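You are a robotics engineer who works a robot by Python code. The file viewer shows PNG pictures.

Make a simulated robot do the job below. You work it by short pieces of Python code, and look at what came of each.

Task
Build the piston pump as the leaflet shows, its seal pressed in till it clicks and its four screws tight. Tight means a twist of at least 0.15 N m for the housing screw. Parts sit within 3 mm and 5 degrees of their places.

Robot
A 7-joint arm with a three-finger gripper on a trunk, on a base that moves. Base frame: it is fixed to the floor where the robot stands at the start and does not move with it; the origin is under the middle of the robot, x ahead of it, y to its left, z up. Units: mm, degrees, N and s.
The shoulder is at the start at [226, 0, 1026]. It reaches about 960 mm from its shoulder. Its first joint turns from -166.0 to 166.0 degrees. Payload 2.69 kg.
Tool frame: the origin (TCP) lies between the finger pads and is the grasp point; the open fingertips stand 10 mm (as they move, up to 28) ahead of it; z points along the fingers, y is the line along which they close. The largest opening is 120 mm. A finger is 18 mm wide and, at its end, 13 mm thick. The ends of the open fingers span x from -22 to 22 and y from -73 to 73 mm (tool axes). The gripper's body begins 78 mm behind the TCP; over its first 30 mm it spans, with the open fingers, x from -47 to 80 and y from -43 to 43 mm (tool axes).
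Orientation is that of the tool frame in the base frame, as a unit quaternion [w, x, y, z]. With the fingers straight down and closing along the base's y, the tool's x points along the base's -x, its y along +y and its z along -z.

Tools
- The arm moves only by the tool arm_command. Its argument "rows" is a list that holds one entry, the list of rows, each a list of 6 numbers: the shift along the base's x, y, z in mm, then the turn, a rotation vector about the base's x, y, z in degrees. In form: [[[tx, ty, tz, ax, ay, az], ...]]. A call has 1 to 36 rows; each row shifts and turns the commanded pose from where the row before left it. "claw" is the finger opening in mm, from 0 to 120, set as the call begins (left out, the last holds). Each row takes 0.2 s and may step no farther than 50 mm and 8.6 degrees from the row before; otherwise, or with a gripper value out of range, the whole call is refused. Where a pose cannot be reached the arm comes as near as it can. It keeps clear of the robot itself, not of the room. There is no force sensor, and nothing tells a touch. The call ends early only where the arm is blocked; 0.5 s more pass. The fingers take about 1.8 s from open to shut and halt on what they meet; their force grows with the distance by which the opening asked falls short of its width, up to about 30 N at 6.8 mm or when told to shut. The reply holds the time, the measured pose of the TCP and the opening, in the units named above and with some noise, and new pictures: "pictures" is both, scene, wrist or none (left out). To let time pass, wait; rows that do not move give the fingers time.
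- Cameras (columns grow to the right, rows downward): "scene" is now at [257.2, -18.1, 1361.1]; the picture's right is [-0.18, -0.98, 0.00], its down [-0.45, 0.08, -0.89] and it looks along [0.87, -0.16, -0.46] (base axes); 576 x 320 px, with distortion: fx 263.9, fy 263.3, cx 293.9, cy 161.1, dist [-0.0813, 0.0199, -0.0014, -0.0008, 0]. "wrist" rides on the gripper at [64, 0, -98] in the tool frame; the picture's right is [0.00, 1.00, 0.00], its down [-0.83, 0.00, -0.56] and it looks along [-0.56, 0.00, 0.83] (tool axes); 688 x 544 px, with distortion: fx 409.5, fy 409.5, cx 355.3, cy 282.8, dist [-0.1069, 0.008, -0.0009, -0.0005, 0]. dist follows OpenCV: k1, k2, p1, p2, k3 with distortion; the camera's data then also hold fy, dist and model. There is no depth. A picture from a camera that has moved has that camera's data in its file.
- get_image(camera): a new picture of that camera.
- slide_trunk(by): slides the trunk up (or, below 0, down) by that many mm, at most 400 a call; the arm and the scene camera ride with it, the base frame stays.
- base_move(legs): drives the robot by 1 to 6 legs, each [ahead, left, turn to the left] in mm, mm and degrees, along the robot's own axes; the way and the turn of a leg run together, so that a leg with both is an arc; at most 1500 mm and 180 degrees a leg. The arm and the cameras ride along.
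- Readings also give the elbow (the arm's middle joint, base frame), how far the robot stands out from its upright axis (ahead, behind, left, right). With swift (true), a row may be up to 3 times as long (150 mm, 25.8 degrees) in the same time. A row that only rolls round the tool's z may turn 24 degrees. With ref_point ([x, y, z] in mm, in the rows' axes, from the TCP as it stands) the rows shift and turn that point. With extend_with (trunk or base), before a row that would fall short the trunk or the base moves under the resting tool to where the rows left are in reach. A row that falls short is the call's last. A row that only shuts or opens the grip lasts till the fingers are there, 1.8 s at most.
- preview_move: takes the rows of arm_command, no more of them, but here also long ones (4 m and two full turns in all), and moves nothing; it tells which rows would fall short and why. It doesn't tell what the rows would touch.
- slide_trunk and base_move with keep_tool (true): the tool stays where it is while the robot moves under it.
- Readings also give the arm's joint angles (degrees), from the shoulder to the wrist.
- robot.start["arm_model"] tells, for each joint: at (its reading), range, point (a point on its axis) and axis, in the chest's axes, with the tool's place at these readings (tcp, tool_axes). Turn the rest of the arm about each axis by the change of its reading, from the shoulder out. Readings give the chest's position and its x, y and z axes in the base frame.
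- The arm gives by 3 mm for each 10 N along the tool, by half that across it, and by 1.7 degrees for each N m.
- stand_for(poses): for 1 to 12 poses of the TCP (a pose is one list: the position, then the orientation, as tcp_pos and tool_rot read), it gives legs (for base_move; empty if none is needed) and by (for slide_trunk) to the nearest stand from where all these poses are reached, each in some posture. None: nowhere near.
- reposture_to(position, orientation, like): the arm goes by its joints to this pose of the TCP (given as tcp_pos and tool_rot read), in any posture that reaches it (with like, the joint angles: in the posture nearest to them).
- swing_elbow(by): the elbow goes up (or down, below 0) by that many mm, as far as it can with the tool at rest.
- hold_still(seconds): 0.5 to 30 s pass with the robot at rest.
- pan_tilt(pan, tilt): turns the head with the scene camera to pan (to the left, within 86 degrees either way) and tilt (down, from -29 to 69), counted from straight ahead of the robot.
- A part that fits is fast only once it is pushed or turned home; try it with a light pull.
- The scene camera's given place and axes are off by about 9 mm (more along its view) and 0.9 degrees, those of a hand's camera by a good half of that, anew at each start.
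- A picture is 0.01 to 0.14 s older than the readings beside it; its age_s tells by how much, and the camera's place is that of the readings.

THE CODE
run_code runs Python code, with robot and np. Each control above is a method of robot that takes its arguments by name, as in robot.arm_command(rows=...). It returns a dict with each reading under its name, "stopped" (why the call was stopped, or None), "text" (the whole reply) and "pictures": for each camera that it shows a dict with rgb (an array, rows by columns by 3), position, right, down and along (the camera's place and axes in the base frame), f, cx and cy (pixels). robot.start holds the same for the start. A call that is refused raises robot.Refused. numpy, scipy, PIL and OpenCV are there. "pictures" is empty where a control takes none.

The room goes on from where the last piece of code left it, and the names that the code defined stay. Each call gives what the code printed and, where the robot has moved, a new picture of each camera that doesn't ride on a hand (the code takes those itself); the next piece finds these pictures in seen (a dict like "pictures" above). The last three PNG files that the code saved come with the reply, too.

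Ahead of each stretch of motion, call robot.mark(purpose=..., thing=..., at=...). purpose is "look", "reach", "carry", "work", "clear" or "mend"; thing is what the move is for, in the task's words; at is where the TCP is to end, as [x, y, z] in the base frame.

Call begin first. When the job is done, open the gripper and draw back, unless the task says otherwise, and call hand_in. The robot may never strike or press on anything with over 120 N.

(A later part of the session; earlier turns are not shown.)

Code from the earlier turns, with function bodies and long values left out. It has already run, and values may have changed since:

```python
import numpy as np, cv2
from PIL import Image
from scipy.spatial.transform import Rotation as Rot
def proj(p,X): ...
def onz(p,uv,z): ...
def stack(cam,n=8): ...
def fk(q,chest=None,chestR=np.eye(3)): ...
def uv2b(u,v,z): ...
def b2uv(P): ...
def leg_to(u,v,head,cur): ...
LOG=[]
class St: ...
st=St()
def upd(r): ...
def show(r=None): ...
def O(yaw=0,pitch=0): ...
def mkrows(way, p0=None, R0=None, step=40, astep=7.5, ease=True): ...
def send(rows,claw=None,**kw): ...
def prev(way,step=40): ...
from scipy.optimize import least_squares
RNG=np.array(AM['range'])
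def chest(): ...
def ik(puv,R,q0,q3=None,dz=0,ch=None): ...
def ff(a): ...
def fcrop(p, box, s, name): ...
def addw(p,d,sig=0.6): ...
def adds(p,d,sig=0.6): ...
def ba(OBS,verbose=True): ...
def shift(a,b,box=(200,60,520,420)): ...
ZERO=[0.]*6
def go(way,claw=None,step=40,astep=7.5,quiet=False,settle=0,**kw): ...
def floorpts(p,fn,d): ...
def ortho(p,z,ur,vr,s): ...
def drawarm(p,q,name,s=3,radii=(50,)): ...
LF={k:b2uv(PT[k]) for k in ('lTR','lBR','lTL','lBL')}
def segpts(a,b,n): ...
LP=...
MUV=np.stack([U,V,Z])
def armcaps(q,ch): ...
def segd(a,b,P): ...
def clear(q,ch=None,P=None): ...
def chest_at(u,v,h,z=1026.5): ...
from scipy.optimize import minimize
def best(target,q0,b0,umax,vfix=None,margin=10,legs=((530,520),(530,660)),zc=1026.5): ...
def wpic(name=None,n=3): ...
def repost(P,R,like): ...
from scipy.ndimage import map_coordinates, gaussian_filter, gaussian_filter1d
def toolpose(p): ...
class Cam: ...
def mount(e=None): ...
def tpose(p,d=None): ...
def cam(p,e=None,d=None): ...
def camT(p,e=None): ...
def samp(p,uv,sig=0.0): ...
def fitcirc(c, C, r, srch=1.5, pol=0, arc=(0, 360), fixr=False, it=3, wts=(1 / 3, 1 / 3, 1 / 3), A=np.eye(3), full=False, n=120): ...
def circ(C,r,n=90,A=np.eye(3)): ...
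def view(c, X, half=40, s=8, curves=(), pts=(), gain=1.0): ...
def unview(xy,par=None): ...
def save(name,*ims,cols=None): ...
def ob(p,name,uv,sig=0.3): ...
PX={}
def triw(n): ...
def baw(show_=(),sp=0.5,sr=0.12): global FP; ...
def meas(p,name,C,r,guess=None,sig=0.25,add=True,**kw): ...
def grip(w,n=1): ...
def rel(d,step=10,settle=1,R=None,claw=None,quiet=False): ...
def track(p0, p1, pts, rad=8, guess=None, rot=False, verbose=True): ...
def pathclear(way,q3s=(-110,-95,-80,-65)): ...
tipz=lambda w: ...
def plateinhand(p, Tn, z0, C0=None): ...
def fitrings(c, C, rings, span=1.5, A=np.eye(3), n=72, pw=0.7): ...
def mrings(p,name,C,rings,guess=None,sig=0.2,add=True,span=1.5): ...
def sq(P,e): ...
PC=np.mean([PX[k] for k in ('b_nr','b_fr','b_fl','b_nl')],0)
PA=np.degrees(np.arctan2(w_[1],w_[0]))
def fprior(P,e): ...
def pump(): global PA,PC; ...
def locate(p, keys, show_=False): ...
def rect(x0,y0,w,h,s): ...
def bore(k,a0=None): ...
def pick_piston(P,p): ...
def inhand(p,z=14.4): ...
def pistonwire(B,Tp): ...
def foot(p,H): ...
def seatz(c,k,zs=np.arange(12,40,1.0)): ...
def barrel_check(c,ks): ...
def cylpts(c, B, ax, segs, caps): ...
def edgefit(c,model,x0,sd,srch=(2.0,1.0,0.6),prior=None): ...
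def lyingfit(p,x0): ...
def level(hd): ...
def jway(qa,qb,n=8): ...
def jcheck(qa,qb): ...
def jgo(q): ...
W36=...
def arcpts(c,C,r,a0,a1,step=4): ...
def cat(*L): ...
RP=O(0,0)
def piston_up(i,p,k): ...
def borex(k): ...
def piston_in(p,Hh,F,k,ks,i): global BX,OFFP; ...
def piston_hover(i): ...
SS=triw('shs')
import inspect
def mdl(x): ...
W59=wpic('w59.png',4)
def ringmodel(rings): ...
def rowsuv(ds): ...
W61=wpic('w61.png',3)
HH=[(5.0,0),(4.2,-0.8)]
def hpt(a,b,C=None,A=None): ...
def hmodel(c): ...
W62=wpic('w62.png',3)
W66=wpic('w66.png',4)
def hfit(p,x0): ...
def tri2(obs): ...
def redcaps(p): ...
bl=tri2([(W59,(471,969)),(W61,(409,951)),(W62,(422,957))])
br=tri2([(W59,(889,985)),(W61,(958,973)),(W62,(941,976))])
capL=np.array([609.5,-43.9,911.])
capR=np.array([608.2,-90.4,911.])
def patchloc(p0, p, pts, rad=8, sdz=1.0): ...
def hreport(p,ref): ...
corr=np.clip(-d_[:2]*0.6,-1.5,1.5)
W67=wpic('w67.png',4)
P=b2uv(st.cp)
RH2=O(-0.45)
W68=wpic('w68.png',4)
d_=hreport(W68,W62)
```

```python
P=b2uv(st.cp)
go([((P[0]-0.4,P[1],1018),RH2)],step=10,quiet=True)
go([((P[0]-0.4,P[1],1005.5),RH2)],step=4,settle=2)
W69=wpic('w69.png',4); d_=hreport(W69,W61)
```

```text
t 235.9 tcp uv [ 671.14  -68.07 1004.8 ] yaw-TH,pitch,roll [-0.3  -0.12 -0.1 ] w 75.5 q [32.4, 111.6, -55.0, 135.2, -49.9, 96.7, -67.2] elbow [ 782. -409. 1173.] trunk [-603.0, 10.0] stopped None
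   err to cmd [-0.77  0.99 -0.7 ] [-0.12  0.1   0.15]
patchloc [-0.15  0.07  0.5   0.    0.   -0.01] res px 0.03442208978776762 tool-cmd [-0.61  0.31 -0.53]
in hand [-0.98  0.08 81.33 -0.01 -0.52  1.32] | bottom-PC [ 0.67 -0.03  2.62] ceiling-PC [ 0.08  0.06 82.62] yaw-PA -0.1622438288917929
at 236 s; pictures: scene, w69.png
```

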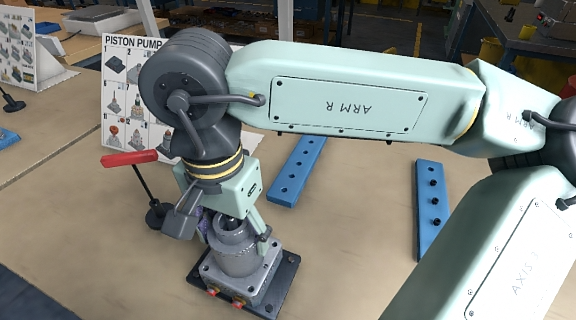

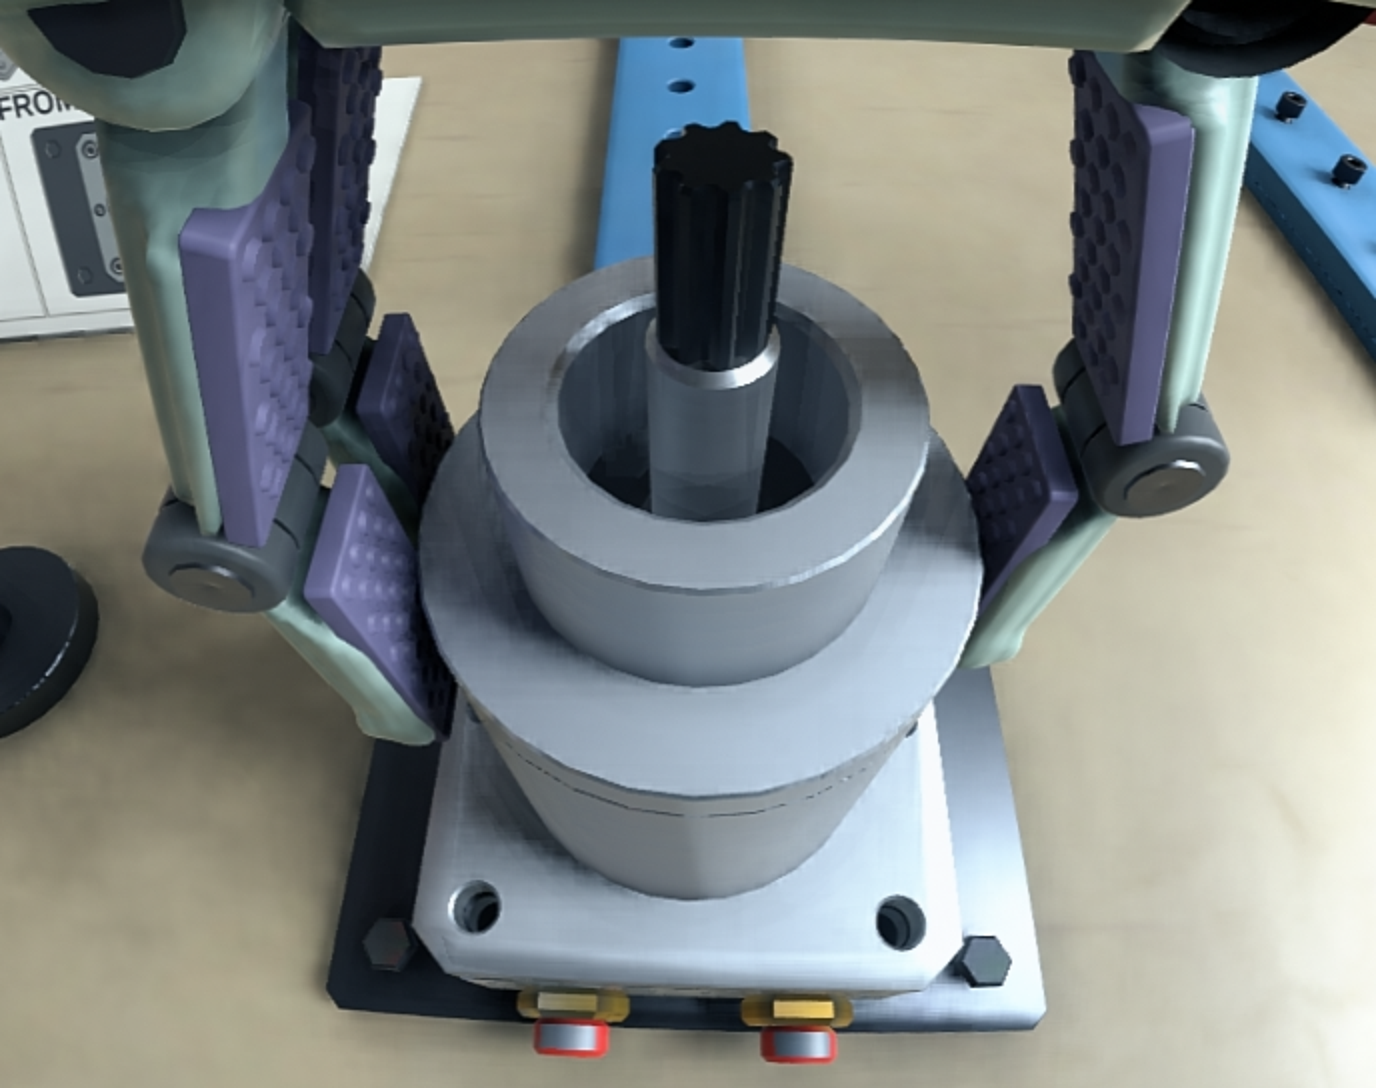

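```python
rel([0.4,0,-5.5],step=3,settle=2)
W70=wpic('w70.png',4); d_=hreport(W70,W61)
ct=camT(W70); save('a.png',*[view(ct,[41,s*41,72],25,10,gain=1.3) for s in (1,-1)])
```

```text
t 237.0 tcp uv [ 671.91  -68.82 1003.1 ] yaw-TH,pitch,roll [-0.42 -0.    0.  ] w 75.5 q [32.5, 111.3, -55.2, 135.5, -50.3, 96.4, -67.2] elbow [ 785. -406. 1178.] trunk [-603.0, 10.0] stopped None
   err to cmd [-0.39  0.24  3.1 ] [0.   0.   0.03]
patchloc [-0.61  0.5   1.23  0.01  0.01 -0.  ] res px 0.08700145748184696 tool-cmd [-0.61  0.25  3.43]
in hand [-0.52 -0.12 81.2   0.17 -0.07  1.44] | bottom-PC [ 0.7  -0.13  1.22] ceiling-PC [ 0.65  0.05 81.22] yaw-PA -0.29797381725314365
at 237 s; pictures: scene, w70.png, a.png
```

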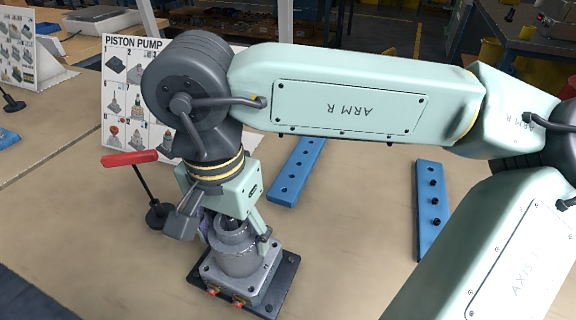

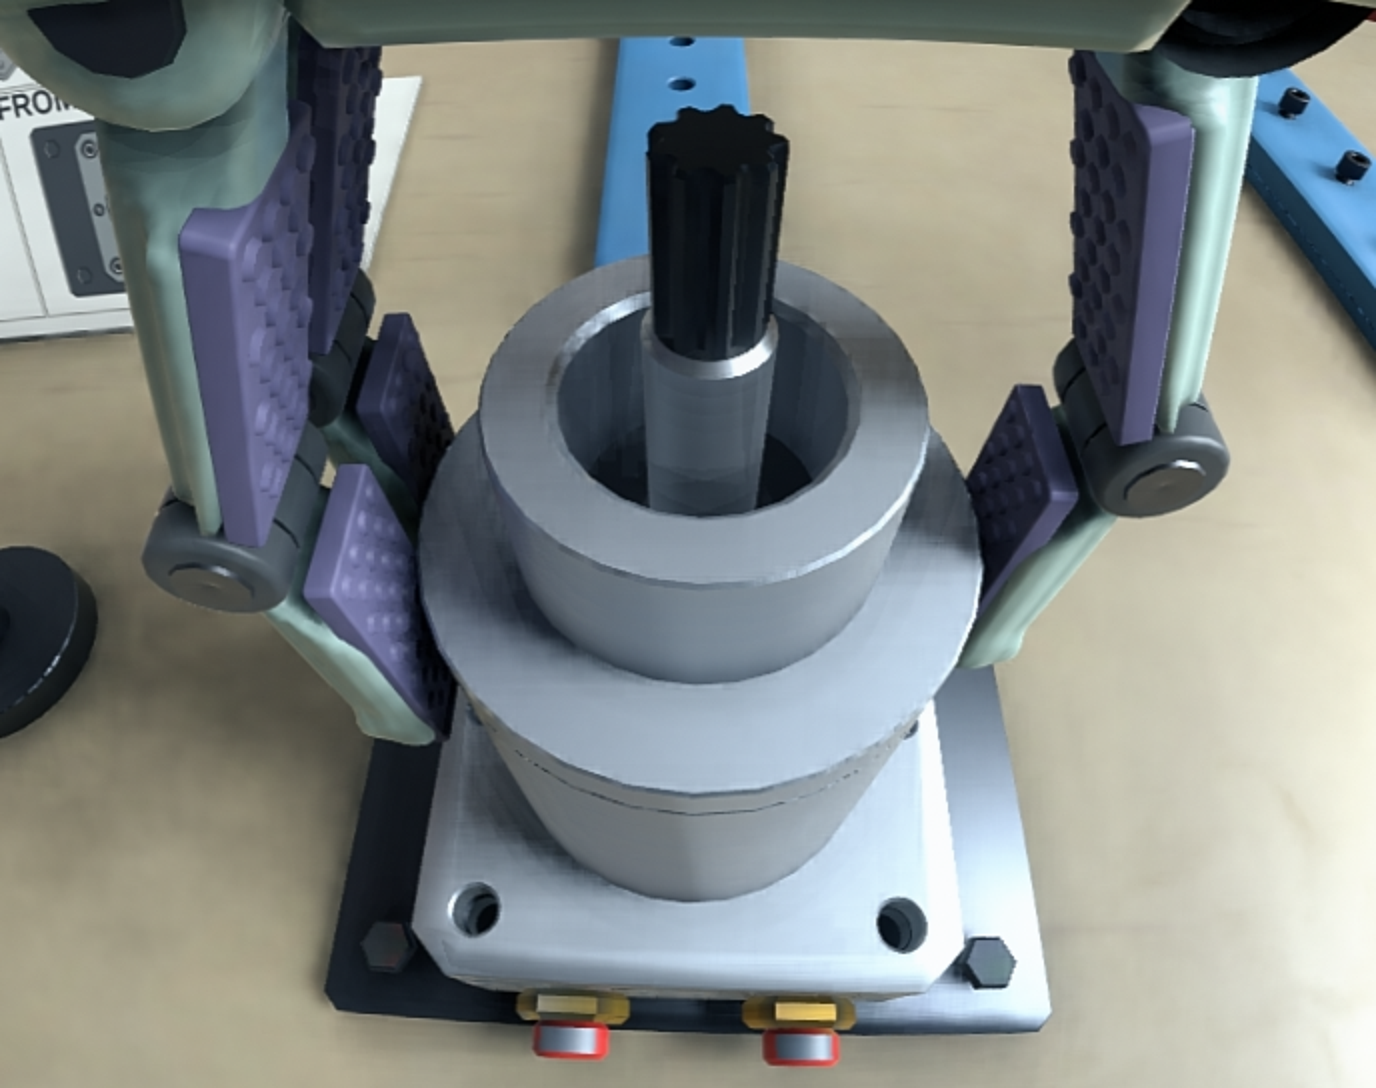

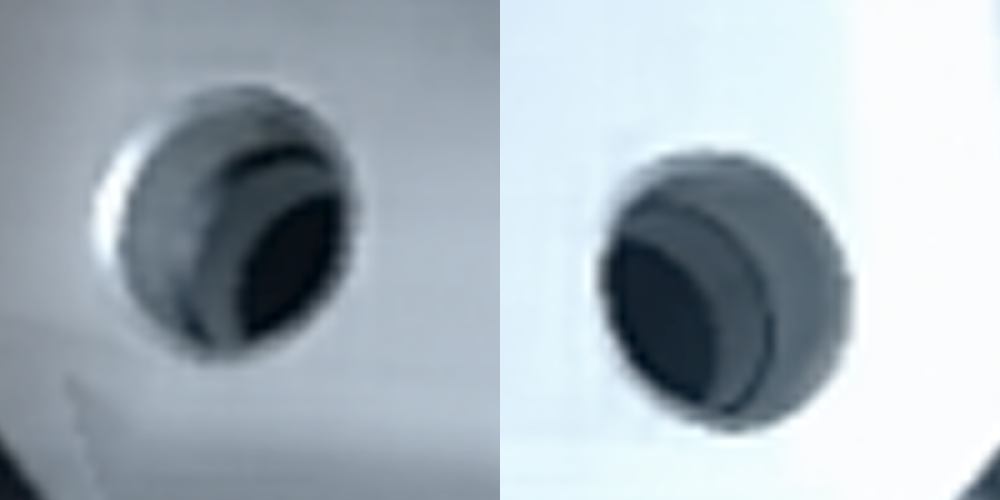

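```python
Image.fromarray(W36['rgb'][::-1,::-1]).resize((1376,1088),Image.BICUBIC).save('a.png')
ims=[cv2.resize(globals()[k]['rgb'],None,fx=1.5,fy=1.5,interpolation=cv2.INTER_CUBIC) for k in ('S1','S2','S3','S4','S5','S6') if isinstance(globals()[k],dict)]
print(len(ims)); save('b.png',*ims,cols=2)
for k in ('S1','S2','S3','S4','S5','S6'):
    p=globals()[k]
    if isinstance(p,dict): print(k,b2uv(p['position']),MUV@np.array(p['along']))
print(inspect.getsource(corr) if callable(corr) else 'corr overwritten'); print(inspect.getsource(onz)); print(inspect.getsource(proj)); print(SS if 'SS' in globals() and not isinstance(SS,dict) else type(SS))
```

```text
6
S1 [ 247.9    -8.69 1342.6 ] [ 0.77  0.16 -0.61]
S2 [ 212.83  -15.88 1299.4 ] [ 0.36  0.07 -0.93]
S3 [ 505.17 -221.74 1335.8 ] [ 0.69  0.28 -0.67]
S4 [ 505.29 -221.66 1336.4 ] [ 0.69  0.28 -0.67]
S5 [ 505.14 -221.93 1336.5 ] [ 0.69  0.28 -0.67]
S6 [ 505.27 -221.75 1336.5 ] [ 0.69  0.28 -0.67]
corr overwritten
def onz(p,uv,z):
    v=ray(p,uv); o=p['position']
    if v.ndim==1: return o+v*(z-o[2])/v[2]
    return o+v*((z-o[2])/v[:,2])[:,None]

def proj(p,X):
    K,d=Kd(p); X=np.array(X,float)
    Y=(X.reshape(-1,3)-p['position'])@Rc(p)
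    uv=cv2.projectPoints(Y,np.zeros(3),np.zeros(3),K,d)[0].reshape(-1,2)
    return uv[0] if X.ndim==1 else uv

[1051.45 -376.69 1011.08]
at 237 s; pictures: a.png, b.png
```

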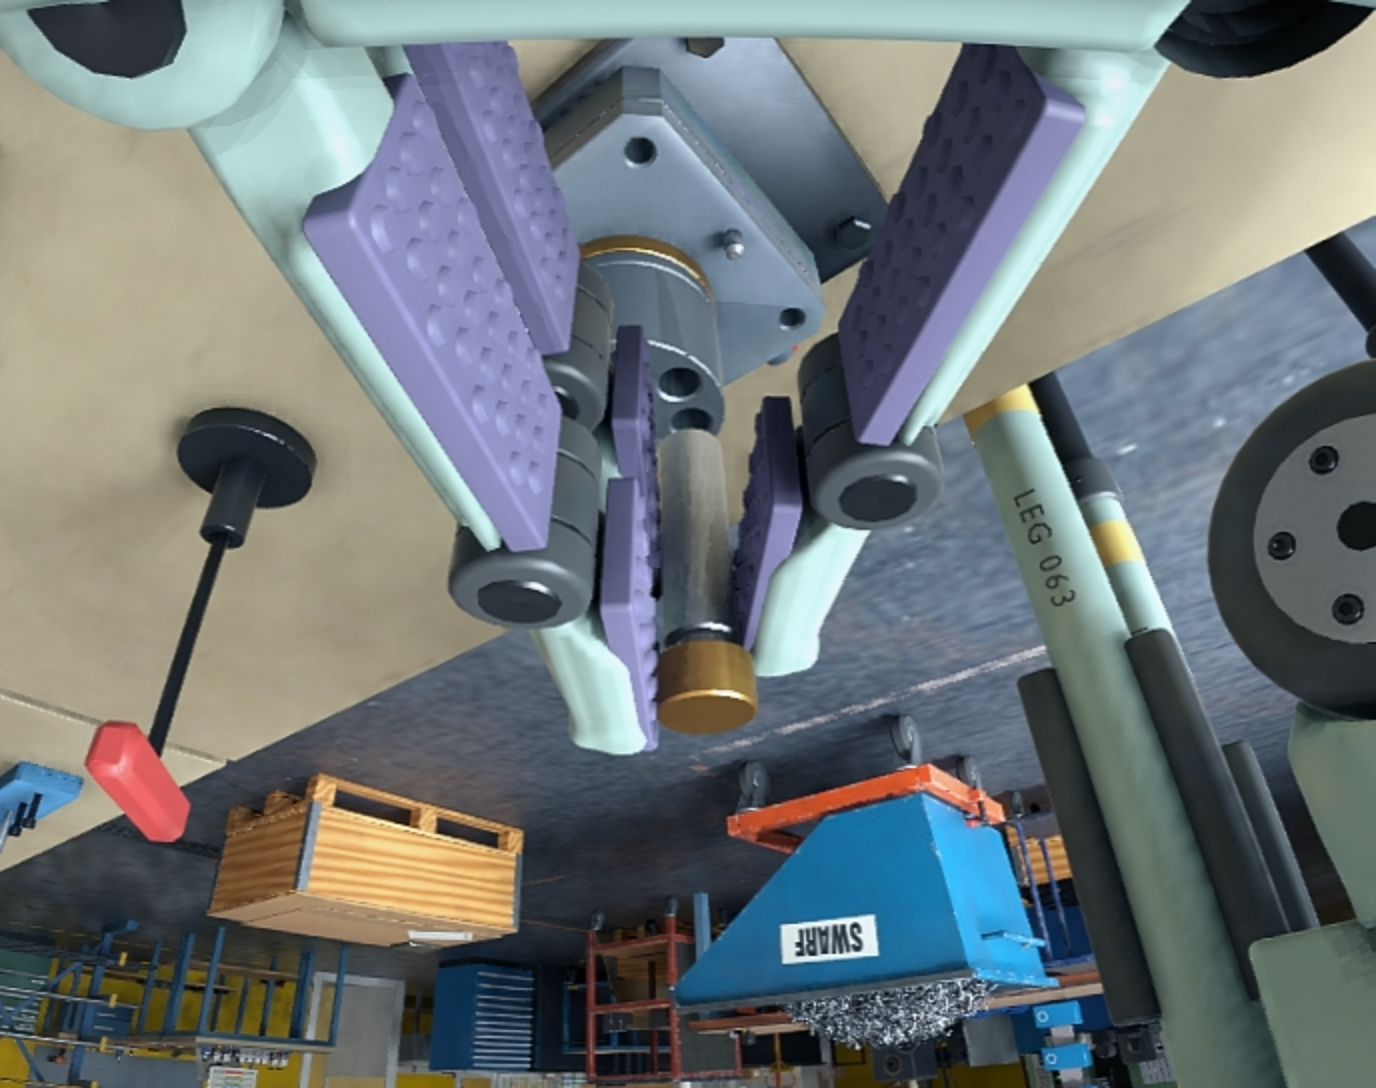

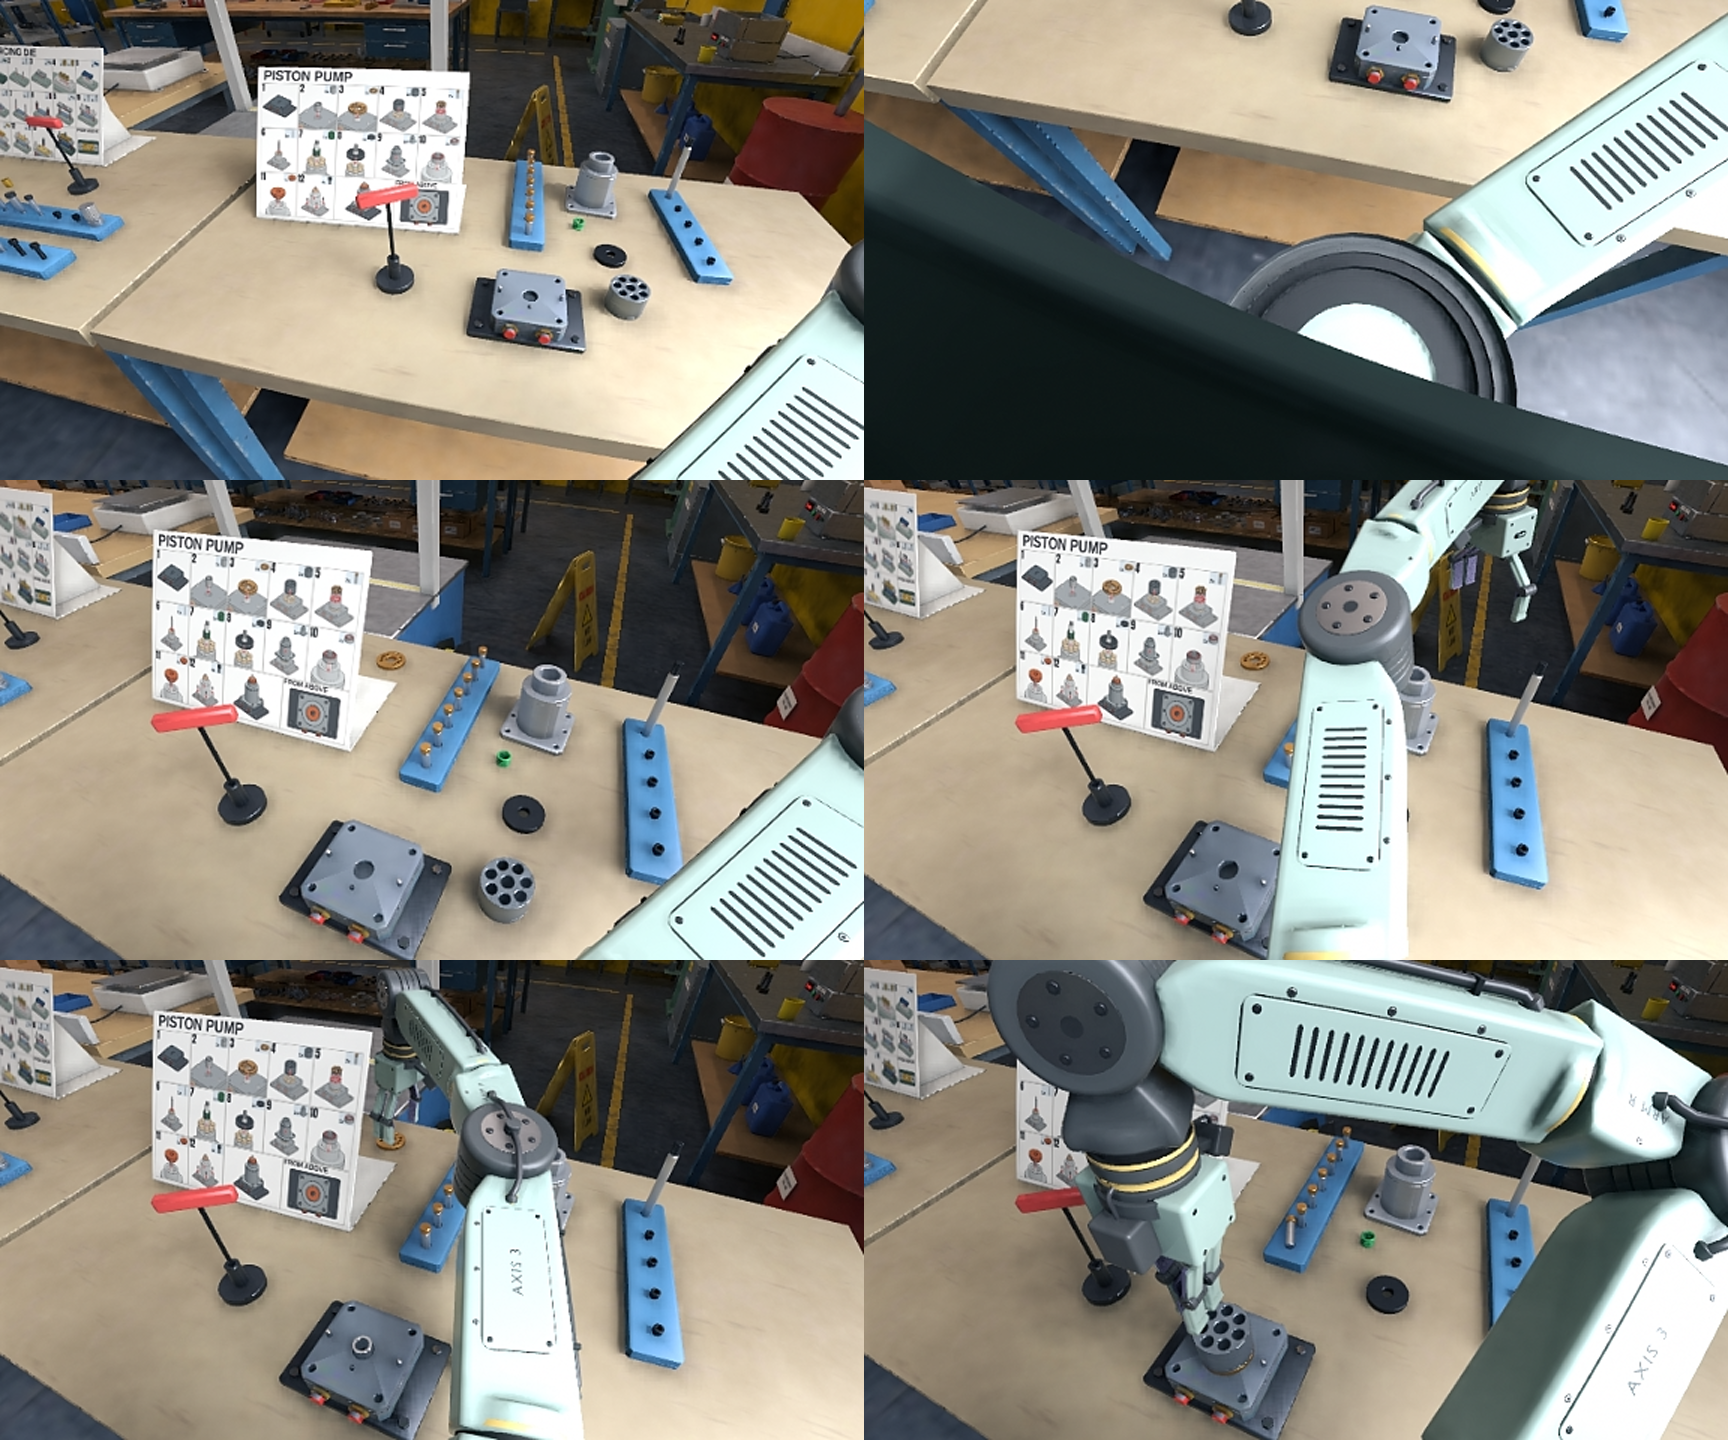

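```python
c=cam(W36)
for k,a in dict(crateA=(320,775),crateB=(522,830),crateC=(232,810),wheel1=(752,762),wheel2=(903,716),wheel3=(967,756),line1=(700,752),line2=(1040,650)).items(): print(k,c.on(ff(a),0.0).round())
print(LP.shape,LP.min(0),LP.max(0))
BRG=np.array([1156.3,399.6,884.0])
for vf in (300,400,500,590,700,800):
    print(vf,end=' L: '); best(BRG,[-20,110,90,40,90,90,0],(200,vf,0),283,vfix=vf)
    print(vf,end=' R: '); best(BRG,[20,110,-90,40,-90,90,0],(200,vf,0),283,vfix=vf)
best(BRG,[-20,110,90,40,90,90,0],(250,850,-20),283)
```

```text
crateA [-770. 3018.    0.]
crateB [-1881.  3018.     0.]
crateC [-747. 3806.    0.]
wheel1 [-1895.  1624.     0.]
wheel2 [-1913.   954.     0.]
wheel3 [-2520.   965.     0.]
line1 [-1652.  1700.     0.]
line2 [-1756.   380.     0.]
(180, 3) [833.02  62.12 878.  ] [1031.    492.23 1143.69]
300 L: False lean 4.8 dir 112.0 q [-20. 122. 145.  47.  34.  84. -40.] base [277. 300.   0.] clr [194. 112.  38.   9. 130. 125. 184.] elbow [ 811.  392. 1193.]
300 R: False lean 4.0 dir -105.0 q [   5.  122. -145.   47.  -33.   84.  -77.] base [277. 300.   0.] clr [194. 109.  33.   9. 128. 122. 130.] elbow [ 824.  294. 1193.]
400 L: True lean 25.1 dir -66.0 q [-32.  90.  70.  50.  84.  88.  -0.] base [217. 400.   0.] clr [155.  88.  41.  10.  77.  77. 156.] elbow [ 766.  562. 1036.]
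400 R: False lean 3.9 dir -31.0 q [  14.  122. -145.   51.  -33.   75.  142.] base [245. 400.   0.] clr [225. 143.  53.  -8.  98.  98.  88.] elbow [ 787.  344. 1193.]
500 L: True lean 22.3 dir -63.0 q [-18.  90.  65.  42.  94.  89.  -0.] base [196. 500.   0.] clr [163.  93.  44.  10.  76.  76. 154.] elbow [ 774.  581. 1038.]
500 R: False lean 16.0 dir -17.0 q [  20.  122. -145.   44.  -35.   69.    2.] base [197. 500.   0.] clr [261. 185. 108.  10.  60.  59. 161.] elbow [ 731.  411. 1193.]
590 L: True lean 18.5 dir -61.0 q [ -7.  91.  65.  36. 100.  90.  -0.] base [202. 590.   0.] clr [171.  99.  47.  10.  78.  78. 154.] elbow [ 789.  600. 1047.]
590 R: True lean 37.9 dir -84.0 q [  10.  105. -145.   25.  -72.   85.   -0.] base [201. 590.   0.] clr [176.  97.  30.  10. 125. 109. 178.] elbow [ 779.  550. 1094.]
700 L: True lean 21.7 dir -53.0 q [  7.  93.  69.  25. 100.  82.   0.] base [197. 700.   0.] clr [206. 130.  70.  10.  61.  61. 143.] elbow [ 775.  626. 1061.]
700 R: True lean 31.2 dir -72.0 q [  21.  107. -145.   25.  -63.   74.   -0.] base [197. 700.   0.] clr [215. 135.  62.  10.  87.  87. 164.] elbow [ 760.  591. 1102.]
800 L: True lean 23.1 dir -42.0 q [ 17.  92.  61.  25. 115.  80.  -0.] base [226. 800.   0.] clr [231. 153.  87.  10.  44.  44. 130.] elbow [ 786.  666. 1054.]
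800 R: True lean 28.1 dir -63.0 q [  31.  107. -145.   25.  -55.   68.   -2.] base [226. 800.   0.] clr [240. 159.  83.  10.  69.  69. 154.] elbow [ 763.  634. 1106.]
True lean 14.8 dir -42.0 q [ -9.  93.  64.  25. 113.  89.   0.] base [283. 886. -26.] clr [203. 124.  63.  10.  67.  67. 144.] elbow [ 818.  648. 1062.]
at 237 s; pictures: none, as the robot has not moved
```

```python
def best2(target,q0,b0,umax=283,margin=12,zc=1035,hlim=(-60,60),q4min=12,vb=(-500,1300),quiet=False):
    legs=((530,520),(530,660))
    def un(x): return x[:7],chest_at(x[7]*10,x[8]*10,x[9],zc)
    def tipT(x):
        q,ch=un(x); t,T,_=fk(q,*ch); return MUV@(t+T[:,2]*24),MUV@T
    cons=[dict(type='eq',fun=lambda x:np.r_[(tipT(x)[0]-target)/10]),dict(type='ineq',fun=lambda x:(clear(*un(x))[:6]-margin)/10),
          dict(type='ineq',fun=lambda x:np.array([np.hypot(x[7]*10-a,x[8]*10-b)-335 for a,b in legs])/10)]
    bnd=[tuple(r_+np.array([3,-3])) for r_ in RNG]+[(0,umax/10),(vb[0]/10,vb[1]/10),hlim]; bnd[3]=(q4min,145)
    s=minimize(lambda x:(1+tipT(x)[1][2,2])*100,np.r_[q0,b0[0]/10,b0[1]/10,b0[2]],constraints=cons,bounds=bnd,method='SLSQP',options=dict(maxiter=400))
    x=s.x; t,T=tipT(x); z=T[:,2]
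    if not quiet: print(s.success,'err',np.linalg.norm(t-target).round(1),'lean',np.degrees(np.arccos(-z[2])).round(1),'dir',np.degrees(np.arctan2(z[1],z[0])).round(),'q',x[:7].round(),'base',(x[7:]*[10,10,1]).round(),'clr',clear(*un(x)).round(),'elbow',armcaps(*un(x))[1][0].round(),'wrist',armcaps(*un(x))[4][0].round())
    return x
for q4m in (25,15,8):
    print('q4min',q4m)
    for h in ((0,0),(-30,0),(-50,0)):
        print('  R',end=' '); best2(BRG,[20,107,-140,25,-55,68,0],(250,850,h[0]),hlim=h,q4min=q4m)
        print('  L',end=' '); best2(BRG,[0,92,65,25,110,85,0],(250,850 if h[0] else 600,h[0]),hlim=h,q4min=q4m)
```

```text
q4min 25
  R True err 0.0 lean 24.5 dir -61.0 q [  41.  107. -144.   25.  -49.   67.   -0.] base [283. 886.   0.] clr [253. 172.  91.  12.  68.  68. 150.] elbow [ 789.  672. 1113.] wrist [1104.  493. 1120.]
  L True err 0.0 lean 18.9 dir -62.0 q [-7. 90. 66. 37. 98. 89. -0.] base [202. 590.   0.] clr [175. 103.  50.  12.  79.  79. 154.] elbow [ 789.  604. 1052.] wrist [1117.  474. 1130.]
  R True err 0.0 lean 2.9 dir 40.0 q [  17.   82.  -56.   62. -115.  112.    3.] base [283. 294.   0.] clr [132.  89.  59.  33. 104. 104. 165.] elbow [ 861.  217. 1005.] wrist [1146.  391. 1143.]
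  L code136:11: RuntimeWarning: invalid value encountered in arccos
  if not quiet: print(s.success,'err',np.linalg.norm(t-target).round(1),'lean',np.degrees(np.arccos(-z[2])).round(1),'dir',np.degrees(np.arctan2(z[1],z[0])).round(),'q',x[:7].round(),'base',(x[7:]*[10,10,1]).round(),'clr',clear(*un(x)).round(),'elbow',armcaps(*un(x))[1][0].round(),'wrist',armcaps(*un(x))[4][0].round())
True err 0.0 lean nan dir 10.0 q [-38.  87.  29.  26. 149. 110.   0.] base [276. 176. -10.] clr [194. 127.  37.  12. 114. 108. 177.] elbow [ 824.  292. 1048.] wrist [1156.  400. 1143.]
  R True err 0.0 lean 38.3 dir 35.0 q [   7.   84.  -36.   25. -108.   87.   22.] base [283. 886. -38.] clr [159.  94.  53.  19.  12.  12. 127.] elbow [ 729.  505. 1026.] wrist [1025.  307. 1088.]
  L True err 0.0 lean nan dir 154.0 q [-48.  86.  18.  27. 161. 112.   1.] base [283. 258. -24.] clr [187. 126.  36.  12. 114. 108. 177.] elbow [ 824.  299. 1042.] wrist [1156.  400. 1143.]
q4min 15
  R True err 0.0 lean 22.8 dir -58.0 q [  38.  103. -144.   15.  -46.   71.   -0.] base [283. 886.   0.] clr [244. 166.  88.  12.  67.  67. 147.] elbow [ 801.  680. 1089.] wrist [1103.  485. 1123.]
  L True err 0.0 lean 18.9 dir -62.0 q [-7. 90. 66. 37. 98. 89. -0.] base [202. 590.   0.] clr [175. 103.  50.  12.  79.  79. 154.] elbow [ 789.  604. 1052.] wrist [1117.  474. 1130.]
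  R True err 0.0 lean nan dir -130.0 q [   2.   89.  -66.   49. -107.  108.    1.] base [281. 243.  -6.] clr [119.  73.  29.  17. 114. 108. 168.] elbow [ 867.  207. 1044.] wrist [1156.  400. 1143.]
  L True err 0.0 lean nan dir -42.0 q [-35.  88.  34.  26. 143. 109.   0.] base [277. 146.  -5.] clr [197. 126.  37.  12. 114. 108. 177.] elbow [ 824.  290. 1051.] wrist [1156.  400. 1143.]
  R True err 0.0 lean 37.0 dir 37.0 q [  7.  93. -81.  15. -63.  81.   0.] base [283. 886. -38.] clr [182. 106.  70.  12.  12.  12. 131.] elbow [ 739.  518. 1061.] wrist [1031.  307. 1091.]
  L True err 0.0 lean nan dir -35.0 q [-41.  88.  35.  26. 142. 109.   0.] base [282. 166. -11.] clr [198. 126.  37.  12. 114. 108. 177.] elbow [ 825.  289. 1051.] wrist [1156.  400. 1143.]
q4min 8
  R True err 0.0 lean 22.2 dir -55.0 q [  37.  100. -144.    8.  -44.   73.    0.] base [283. 886.   0.] clr [239. 164.  87.  12.  63.  63. 144.] elbow [ 808.  687. 1071.] wrist [1100.  480. 1124.]
  L True err 0.0 lean 18.9 dir -62.0 q [-7. 90. 66. 37. 98. 89. -0.] base [202. 590.   0.] clr [175. 103.  50.  12.  79.  79. 154.] elbow [ 789.  604. 1052.] wrist [1117.  474. 1130.]
  R True err 0.0 lean nan dir 109.0 q [  -0.   91.  -69.   48. -103.  106.    1.] base [283. 228.  -6.] clr [114.  67.  22.  12. 114. 108. 167.] elbow [ 868.  200. 1053.] wrist [1156.  400. 1143.]
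  L True err 0.0 lean nan dir 51.0 q [-25.  87.  22.  26. 157. 111.   0.] base [265. 157.  -0.] clr [190. 127.  36.  12. 114. 108. 177.] elbow [ 824.  297. 1046.] wrist [1156.  400. 1143.]
  R True err 0.0 lean nan dir -140.0 q [  -5.   91.  -69.   48. -104.  106.    4.] base [283. 268. -12.] clr [123.  74.  24.  12. 114. 108. 169.] elbow [ 865.  207. 1052.] wrist [1156.  400. 1143.]
  L True err 0.0 lean nan dir 93.0 q [-37.  88.  35.  27. 142. 110.   0.] base [282. 142.  -6.] clr [198. 126.  37.  12. 114. 108. 177.] elbow [ 825.  289. 1048.] wrist [1156.  400. 1143.]
at 237 s; pictures: none, as the robot has not moved
```

```python
LP0=LP.copy()
g=np.linspace(0,1,14); A_,B_=np.meshgrid(g,np.linspace(0,1,10))
FILL=((1-A_)*(1-B_))[...,None]*LF['lBR']+(A_*(1-B_))[...,None]*LF['lBL']+((1-A_)*B_)[...,None]*LF['lTR']+(A_*B_)[...,None]*LF['lTL']
LP=np.vstack([LP0,FILL.reshape(-1,3)])
for h in (-10,-20,-28,-36):
    for q4m in (22,12):
        print(h,q4m,'  R',end=' '); best2(BRG,[41+h,107,-144,25,-49,67,0],(283,890,h),hlim=(h,h),q4min=q4m,vb=(800,1200),margin=10)
        print(h,q4m,'  L',end=' '); best2(BRG,[18+h,92,65,25,110,85,0],(283,890,h),hlim=(h,h),q4min=q4m,vb=(800,1200),margin=10)
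```

```text
-10 22   R True err 0.0 lean 21.5 dir -69.0 q [  27.  106. -144.   22.  -50.   73.   -0.] base [283. 886. -10.] clr [229. 149.  72.  10.  86.  86. 160.] elbow [ 801.  653. 1108.] wrist [1123.  489. 1125.]
-10 22   L True err 0.0 lean 17.2 dir -37.0 q [ 14.  94.  67.  22. 112.  85.   0.] base [283. 886. -10.] clr [226. 145.  79.  10.  55.  55. 136.] elbow [ 819.  671. 1071.] wrist [1095.  446. 1132.]
-10 12   R True err 0.0 lean 19.6 dir -66.0 q [  24.  102. -144.   12.  -47.   77.   -0.] base [283. 886. -10.] clr [220. 144.  69.  10.  83.  83. 156.] elbow [ 812.  662. 1084.] wrist [1120.  479. 1128.]
-10 12   L True err 0.0 lean 16.8 dir -43.0 q [ 17.  95.  66.  15. 111.  84.   0.] base [283. 886. -10.] clr [220. 140.  74.  10.  63.  63. 141.] elbow [ 811.  659. 1079.] wrist [1102.  451. 1132.]
-20 22   R True err 0.0 lean 18.9 dir -70.0 q [  13.   88.  -32.   22. -161.   94. -157.] base [283. 886. -20.] clr [170. 110.  32.  10.  90.  90.  82.] elbow [ 806.  626. 1054.] wrist [1128.  479. 1129.]
-20 22   L True err 0.0 lean 14.7 dir -42.0 q [  1.  94.  66.  22. 111.  87.   0.] base [283. 886. -20.] clr [209. 130.  66.  10.  67.  67. 144.] elbow [ 819.  652. 1072.] wrist [1107.  444. 1135.]
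-20 12   R True err 0.0 lean 19.4 dir -75.0 q [  11.  102. -144.   12.  -50.   80. -156.] base [283. 886. -20.] clr [204. 129.  57.  10.  96.  96.  85.] elbow [ 813.  645. 1084.] wrist [1133.  482. 1129.]
-20 12   L True err 0.0 lean 14.6 dir -46.0 q [  2.  94.  66.  19. 110.  87.   0.] base [283. 886. -20.] clr [206. 127.  64.  10.  71.  71. 147.] elbow [ 815.  646. 1076.] wrist [1111.  447. 1135.]
-28 22   R True err 0.0 lean 23.0 dir -78.0 q [   2.  106. -144.   22.  -55.   77.   -0.] base [283. 895. -28.] clr [211. 132.  58.  10.  99.  99. 168.] elbow [ 798.  627. 1107.] wrist [1136.  499. 1123.]
-28 22   L True err 0.0 lean 14.5 dir -48.0 q [-10.  93.  61.  22. 114.  89.   0.] base [283. 886. -28.] clr [198. 121.  59.  10.  73.  73. 148.] elbow [ 813.  639. 1069.] wrist [1113.  448. 1135.]
-28 12   R True err 0.0 lean 20.6 dir -78.0 q [  -0.  102. -144.   12.  -53.   81.   -0.] base [283. 886. -28.] clr [197. 122.  52.  10. 100. 100. 167.] elbow [ 809.  633. 1083.] wrist [1138.  489. 1127.]
-28 12   L True err 0.0 lean 14.5 dir -49.0 q [-10.  94.  65.  21. 110.  88.   0.] base [283. 886. -28.] clr [200. 122.  60.  10.  74.  74. 149.] elbow [ 813.  639. 1072.] wrist [1114.  448. 1135.]
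-36 22   R True err 0.0 lean 69.4 dir -58.0 q [   4.   84.  -86.   22. -159.   42.  -32.] base [ 221. 1091.  -36.] clr [321. 254. 169. 112. 119.  69. 136.] elbow [ 700.  753. 1002.] wrist [1029.  606.  975.]
-36 22   L True err 0.0 lean 15.8 dir -51.0 q [-22.  93.  66.  23. 107.  87.   0.] base [283. 886. -36.] clr [200. 122.  61.  10.  73.  73. 148.] elbow [ 805.  635. 1070.] wrist [1112.  454. 1134.]
-36 12   R True err 0.0 lean 22.6 dir -76.0 q [ -11.  102. -144.   12.  -54.   80.   -4.] base [283. 893. -36.] clr [198. 123.  53.  10.  96.  96. 167.] elbow [ 798.  627. 1081.] wrist [1133.  496. 1124.]
-36 12   L True err 0.0 lean 15.8 dir -51.0 q [-22.  93.  66.  23. 107.  87.   0.] base [283. 886. -36.] clr [200. 122.  61.  10.  73.  73. 148.] elbow [ 805.  635. 1070.] wrist [1112.  454. 1134.]
at 237 s; pictures: none, as the robot has not moved
```

```python
LPleaf=LP.copy()
PUMPP=np.vstack([circ([PC[0],PC[1],z],r,13) for z,r in ((1061,6),(1045,7),(1036,22),(1031,25),(1008,38),(980,38),(931,68))])
hd=np.array([np.cos(np.radians(132)),np.sin(np.radians(132)),0]); nd=np.array([-hd[1],hd[0],0])
KEYP=np.vstack([[np.array([708,148,1060])+hd*s+nd*w for s in np.linspace(-58,58,9) for w in (-12,12)],[[708,148,z] for z in range(890,1050,20)]])
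LP=np.vstack([LPleaf,PUMPP,KEYP])
SEAL=np.array([1113.7,210.5,888.0])
for v0 in (-256,-200,-150,-100,-50,0,50,100):
    for q0 in ([0,100,-70,40,-90,95,0],[0,108,-130,30,-50,80,0]):
        print(v0,end=' '); best2(SEAL,q0,(283,v0,0),hlim=(-25,25),q4min=18,vb=(v0,v0),margin=12)
```

```text
-256 True err 0.0 lean 19.1 dir 92.0 q [   5.   89.  -62.   39. -100.   93.    0.] base [ 283. -256.   15.] clr [ 15.  81.  63.  12.  62.  56. 120.] elbow [ 850. -102. 1045.] wrist [1116.  126. 1133.]
-256 True err 0.0 lean 19.1 dir 92.0 q [  5.  89. -62.  39. -99.  93.   0.] base [ 283. -256.   15.] clr [ 15.  81.  63.  12.  62.  56. 120.] elbow [ 850. -102. 1045.] wrist [1116.  126. 1133.]
-200 True err 0.0 lean 17.2 dir 94.0 q [  0.  91. -70.  44. -91.  92.   0.] base [ 283. -200.    6.] clr [ 12.  95.  64.  12.  66.  58. 122.] elbow [ 861. -106. 1054.] wrist [1120.  134. 1136.]
-200 True err 0.0 lean 17.2 dir 94.0 q [  0.  91. -70.  44. -92.  92.   0.] base [ 283. -200.    6.] clr [ 12.  95.  63.  12.  66.  58. 123.] elbow [ 861. -105. 1054.] wrist [1120.  134. 1136.]
-150 True err 0.0 lean 17.0 dir 96.0 q [ -5.  94. -78.  47. -83.  90.   0.] base [ 283. -150.   -3.] clr [ 12. 104.  68.  12.  68.  60. 123.] elbow [ 865. -110. 1067.] wrist [1122.  135. 1136.]
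-150 True err 0.0 lean 17.0 dir 96.0 q [ -5.  94. -78.  47. -83.  90.   0.] base [ 283. -150.   -3.] clr [ 12. 104.  68.  12.  68.  59. 123.] elbow [ 865. -110. 1067.] wrist [1122.  135. 1136.]
-100 True err 0.0 lean 18.2 dir 93.0 q [-13.  95. -80.  49. -81.  87.   0.] base [ 283. -100.  -13.] clr [ 12. 102.  74.  12.  64.  57. 121.] elbow [ 861. -116. 1070.] wrist [1118.  130. 1134.]
-100 True err 0.0 lean 18.2 dir 93.0 q [-13.  95. -80.  49. -81.  87.   0.] base [ 283. -100.  -13.] clr [ 12. 102.  74.  12.  64.  57. 121.] elbow [ 861. -116. 1070.] wrist [1118.  130. 1134.]
-50 True err 0.0 lean 20.8 dir 91.0 q [-18.  98. -88.  52. -70.  81.   1.] base [283. -50. -22.] clr [ 12. 102.  86.  12.  61.  55. 119.] elbow [ 850. -124. 1088.] wrist [1115.  119. 1131.]
-50 True err 0.0 lean 20.8 dir 91.0 q [-18.  98. -88.  52. -70.  81.   0.] base [283. -50. -22.] clr [ 12. 102.  86.  12.  61.  55. 119.] elbow [ 850. -124. 1088.] wrist [1115.  119. 1131.]
0 False err 29.0 lean 7.2 dir 173.0 q [   8.  121. -132.   54.  -36.   87.   33.] base [283.   0.   4.] clr [ 43. 117.  44.   9.  94.  80. 146.] elbow [ 830.   17. 1200.] wrist [1143.  196. 1172.]
0 True err 0.0 lean 28.4 dir 102.0 q [  22.  118. -123.   67.  -21.   67.    0.] base [283.   0.   2.] clr [ 12. 127.  83.  12.  85.  64. 133.] elbow [ 826.  -77. 1187.] wrist [1139.   90. 1116.]
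50 False err 32.2 lean 8.2 dir -179.0 q [  10.  121. -127.   57.  -39.   88.   32.] base [283.  50.  -0.] clr [ 59. 116.  44.   9.  95.  77. 143.] elbow [ 828.   20. 1202.] wrist [1144.  194. 1171.]
50 True err 0.0 lean 27.4 dir 117.0 q [ 36. 102. -97.  57. -49.  89.   3.] base [283.  50.   9.] clr [ 12.  93.  42.  12. 114.  77. 145.] elbow [ 837.  -43. 1105.] wrist [1167.  104. 1118.]
100 True err 0.0 lean 27.0 dir 116.0 q [ 28. 101. -94.  59. -52.  90.   0.] base [283. 100.  -1.] clr [ 12.  89.  43.  12. 111.  76. 143.] elbow [ 835.  -43. 1099.] wrist [1165.  104. 1119.]
100 False err 17.7 lean 10.9 dir -169.0 q [   8.  121. -136.   53.  -34.   90.  -12.] base [283. 100.  -0.] clr [ 49.  93.  36.   5. 112.  94. 161.] elbow [ 831.   79. 1199.] wrist [1162.  218. 1160.]
at 237 s; pictures: none, as the robot has not moved
```

```python
BO_=circ([262.5,-255.8,200],306,73)
cand=[]
for p in LOG:
    try:
        c=cam(p); Y=(BO_-c.t)@c.R if hasattr(c,'R') else None
        uvp=c.proj(BO_); front=Y[:,2]>0.6*np.linalg.norm(Y,axis=1)
        s=(880-c.t[2])/(BO_[:,2]-c.t[2]); hit=c.t+(BO_-c.t)*s[:,None]
        ok=front&(uvp[:,0]>0)&(uvp[:,0]<688)&(uvp[:,1]>0)&(uvp[:,1]<544)&(hit[:,0]<490)
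        if ok.sum()>2: cand.append((p['id'],int(ok.sum())))
    except Exception as e: print(p.get('id'),e); break
print(cand)
print(robot.start['text'][:1500])
```

```text
[]
t: 0.0
tcp_pos: [376.0, -533.9, 999.2]
tool_rot: [0.0, 0.001, 1.0, -0.001]
grip_width: 119.7
joint angles: [30.8, 110.7, 82.0, 81.1, -109.6, -100.5, -115.2]
elbow: [497.4, -203.0, 1159.9]
trunk travel left (down, up): [-603.0, 10.0]
robot x, y, heading: [1.2, -0.3, -0.1]
stands out: [567.0, 306.0, 306.0, 616.0]
chest position: [126.6, 1.2, 1027.1]
chest axes: [[1.0, 0.0, 0.0], [0.0, 1.0, 0.0], [0.0, 0.0, 1.0]]
head pan, tilt: [-10.1, 27.3]
at 237 s; pictures: none, as the robot has not moved
```

```python
robot.mark(purpose='clear',thing='housing',at=list(map(float,uv2b(672,-69.5,1105))))
send(rowsuv([(0,0,3.5)])+[ZERO]+rowsuv([(0,0,12),(0,0,18)]),claw=90); show()
W71=wpic('w71.png',4); patchloc(W62,W71,[capL+[2,0,0],capR+[2,0,0]],7); c=cam(W71)
HT=[];
for k in ('b_nl','b_nr'):
    C2,s=fitrings(c,PX[k]+[0,0,10],HH,2.0); HT.append(C2); print(k,C2-PX[k])
print('spacing',np.linalg.norm(HT[0]-HT[1]))
C1,r1,q1=fitcirc(c,[PC[0],PC[1],1031.8],25,1.5,arc=[(30,150),(210,330)]); print('neck top',C1-PC,r1,q1)
TRV=((790,-110,1185),O(0))
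q,e,el=ik(*TRV,st.q,st.q[2]+8); print(q.round(),e,el.round())
for u,v in ((262,-256),(230,-100),(200,50),(170,200),(170,400),(170,600),(170,886)): print(u,v,clear(q,chest_at(u,v,0.6,1026)).round())
```

```text
t 238.2 tcp uv [ 671.71  -68.28 1031.5 ] yaw-TH,pitch,roll [-0.42 -0.    0.  ] w 90.4 q [32.3, 112.8, -51.6, 132.1, -47.1, 99.4, -67.7] elbow [ 777. -403. 1184.] trunk [-603.0, 10.0] stopped None
patchloc [-0.91 -0.   -0.12 -0.    0.01  0.02] res px 0.03105505102042372 tool-cmd [-1.31 -0.06 -0.95]
b_nl [ 0.2   0.45 10.  ]
b_nr [-0.36  0.18 10.  ]
spacing 82.19346376044331
neck top [  0.37  -0.04 110.79] 24.878599997576284 0.09086242831085133
[ 40. 124. -50. 100. -45. 115. -97.] 1.9781040946317798 [ 727. -421. 1243.]
262 -256 [170. 322. 321. 309. 326. 200. 192.]
230 -100 [105. 194. 213. 234. 313. 179. 195.]
200 50 [ 82. 119. 139. 216. 311. 176. 186.]
170 200 [131. 145. 165. 214. 339. 220. 235.]
170 400 [114. 125. 145. 243. 356. 277. 340.]
170 600 [243. 238. 258. 319. 426. 363. 416.]
170 886 [392. 358. 378. 441. 624. 581. 622.]
at 238 s; pictures: scene, w71.png
```

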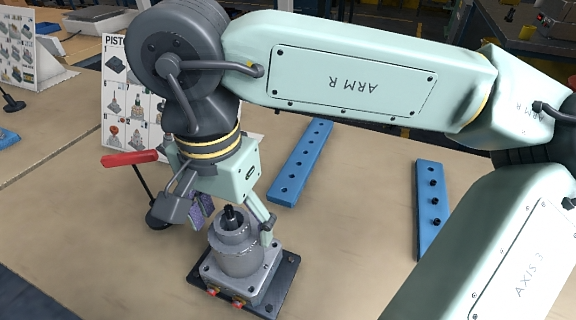

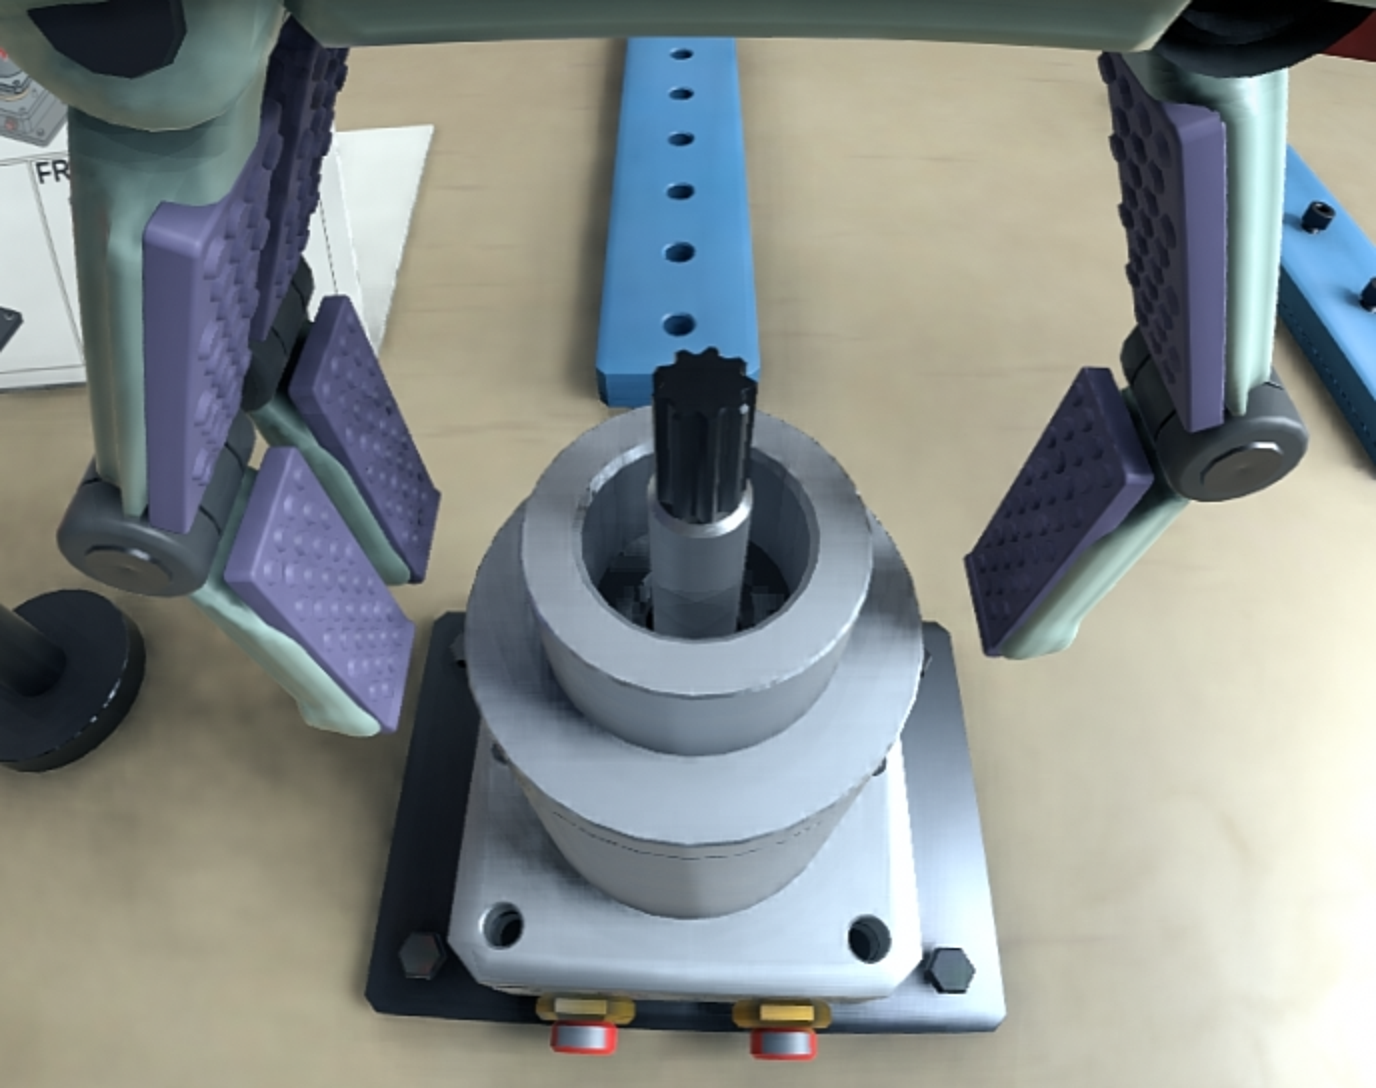

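```python
go([((672,-69.5,1095),RP),((700,-75,1140),RP)],step=36)
robot.mark(purpose='look',thing='way to the ball bearing',at=list(map(float,st.cp)))
r=robot.pan_tilt(pan=80,tilt=52); upd(r); S7=stack('scene',4)
Image.fromarray(S7['rgb']).resize((1728,960),Image.BICUBIC).save('a.png')
for u,v in ((262,-256),(230,-100),(200,50),(170,200),(170,400),(170,600)): print(u,v,clear(st.q,chest_at(u,v,0.6,1026)).round())
```

```text
t 239.6 tcp uv [ 699.55  -73.9  1138.9 ] yaw-TH,pitch,roll [ 0.16 -0.09  0.24] w 90.4 q [31.3, 117.7, -44.5, 115.3, -42.0, 111.7, -74.2] elbow [ 765. -394. 1215.] trunk [-603.0, 10.0] stopped None
   err to cmd [-0.45  1.1  -1.1 ] [0.22 0.13 0.15]
262 -256 [169. 292. 272. 248. 261. 126. 140.]
230 -100 [ 85. 161. 176. 192. 268. 137. 168.]
200 50 [ 47.  89. 109. 193. 267. 135. 165.]
170 200 [ 95. 102. 122. 179. 320. 216. 250.]
170 400 [ 88. 102. 122. 235. 404. 337. 400.]
170 600 [245. 239. 259. 309. 482. 428. 482.]
at 241 s; pictures: scene, a.png
```

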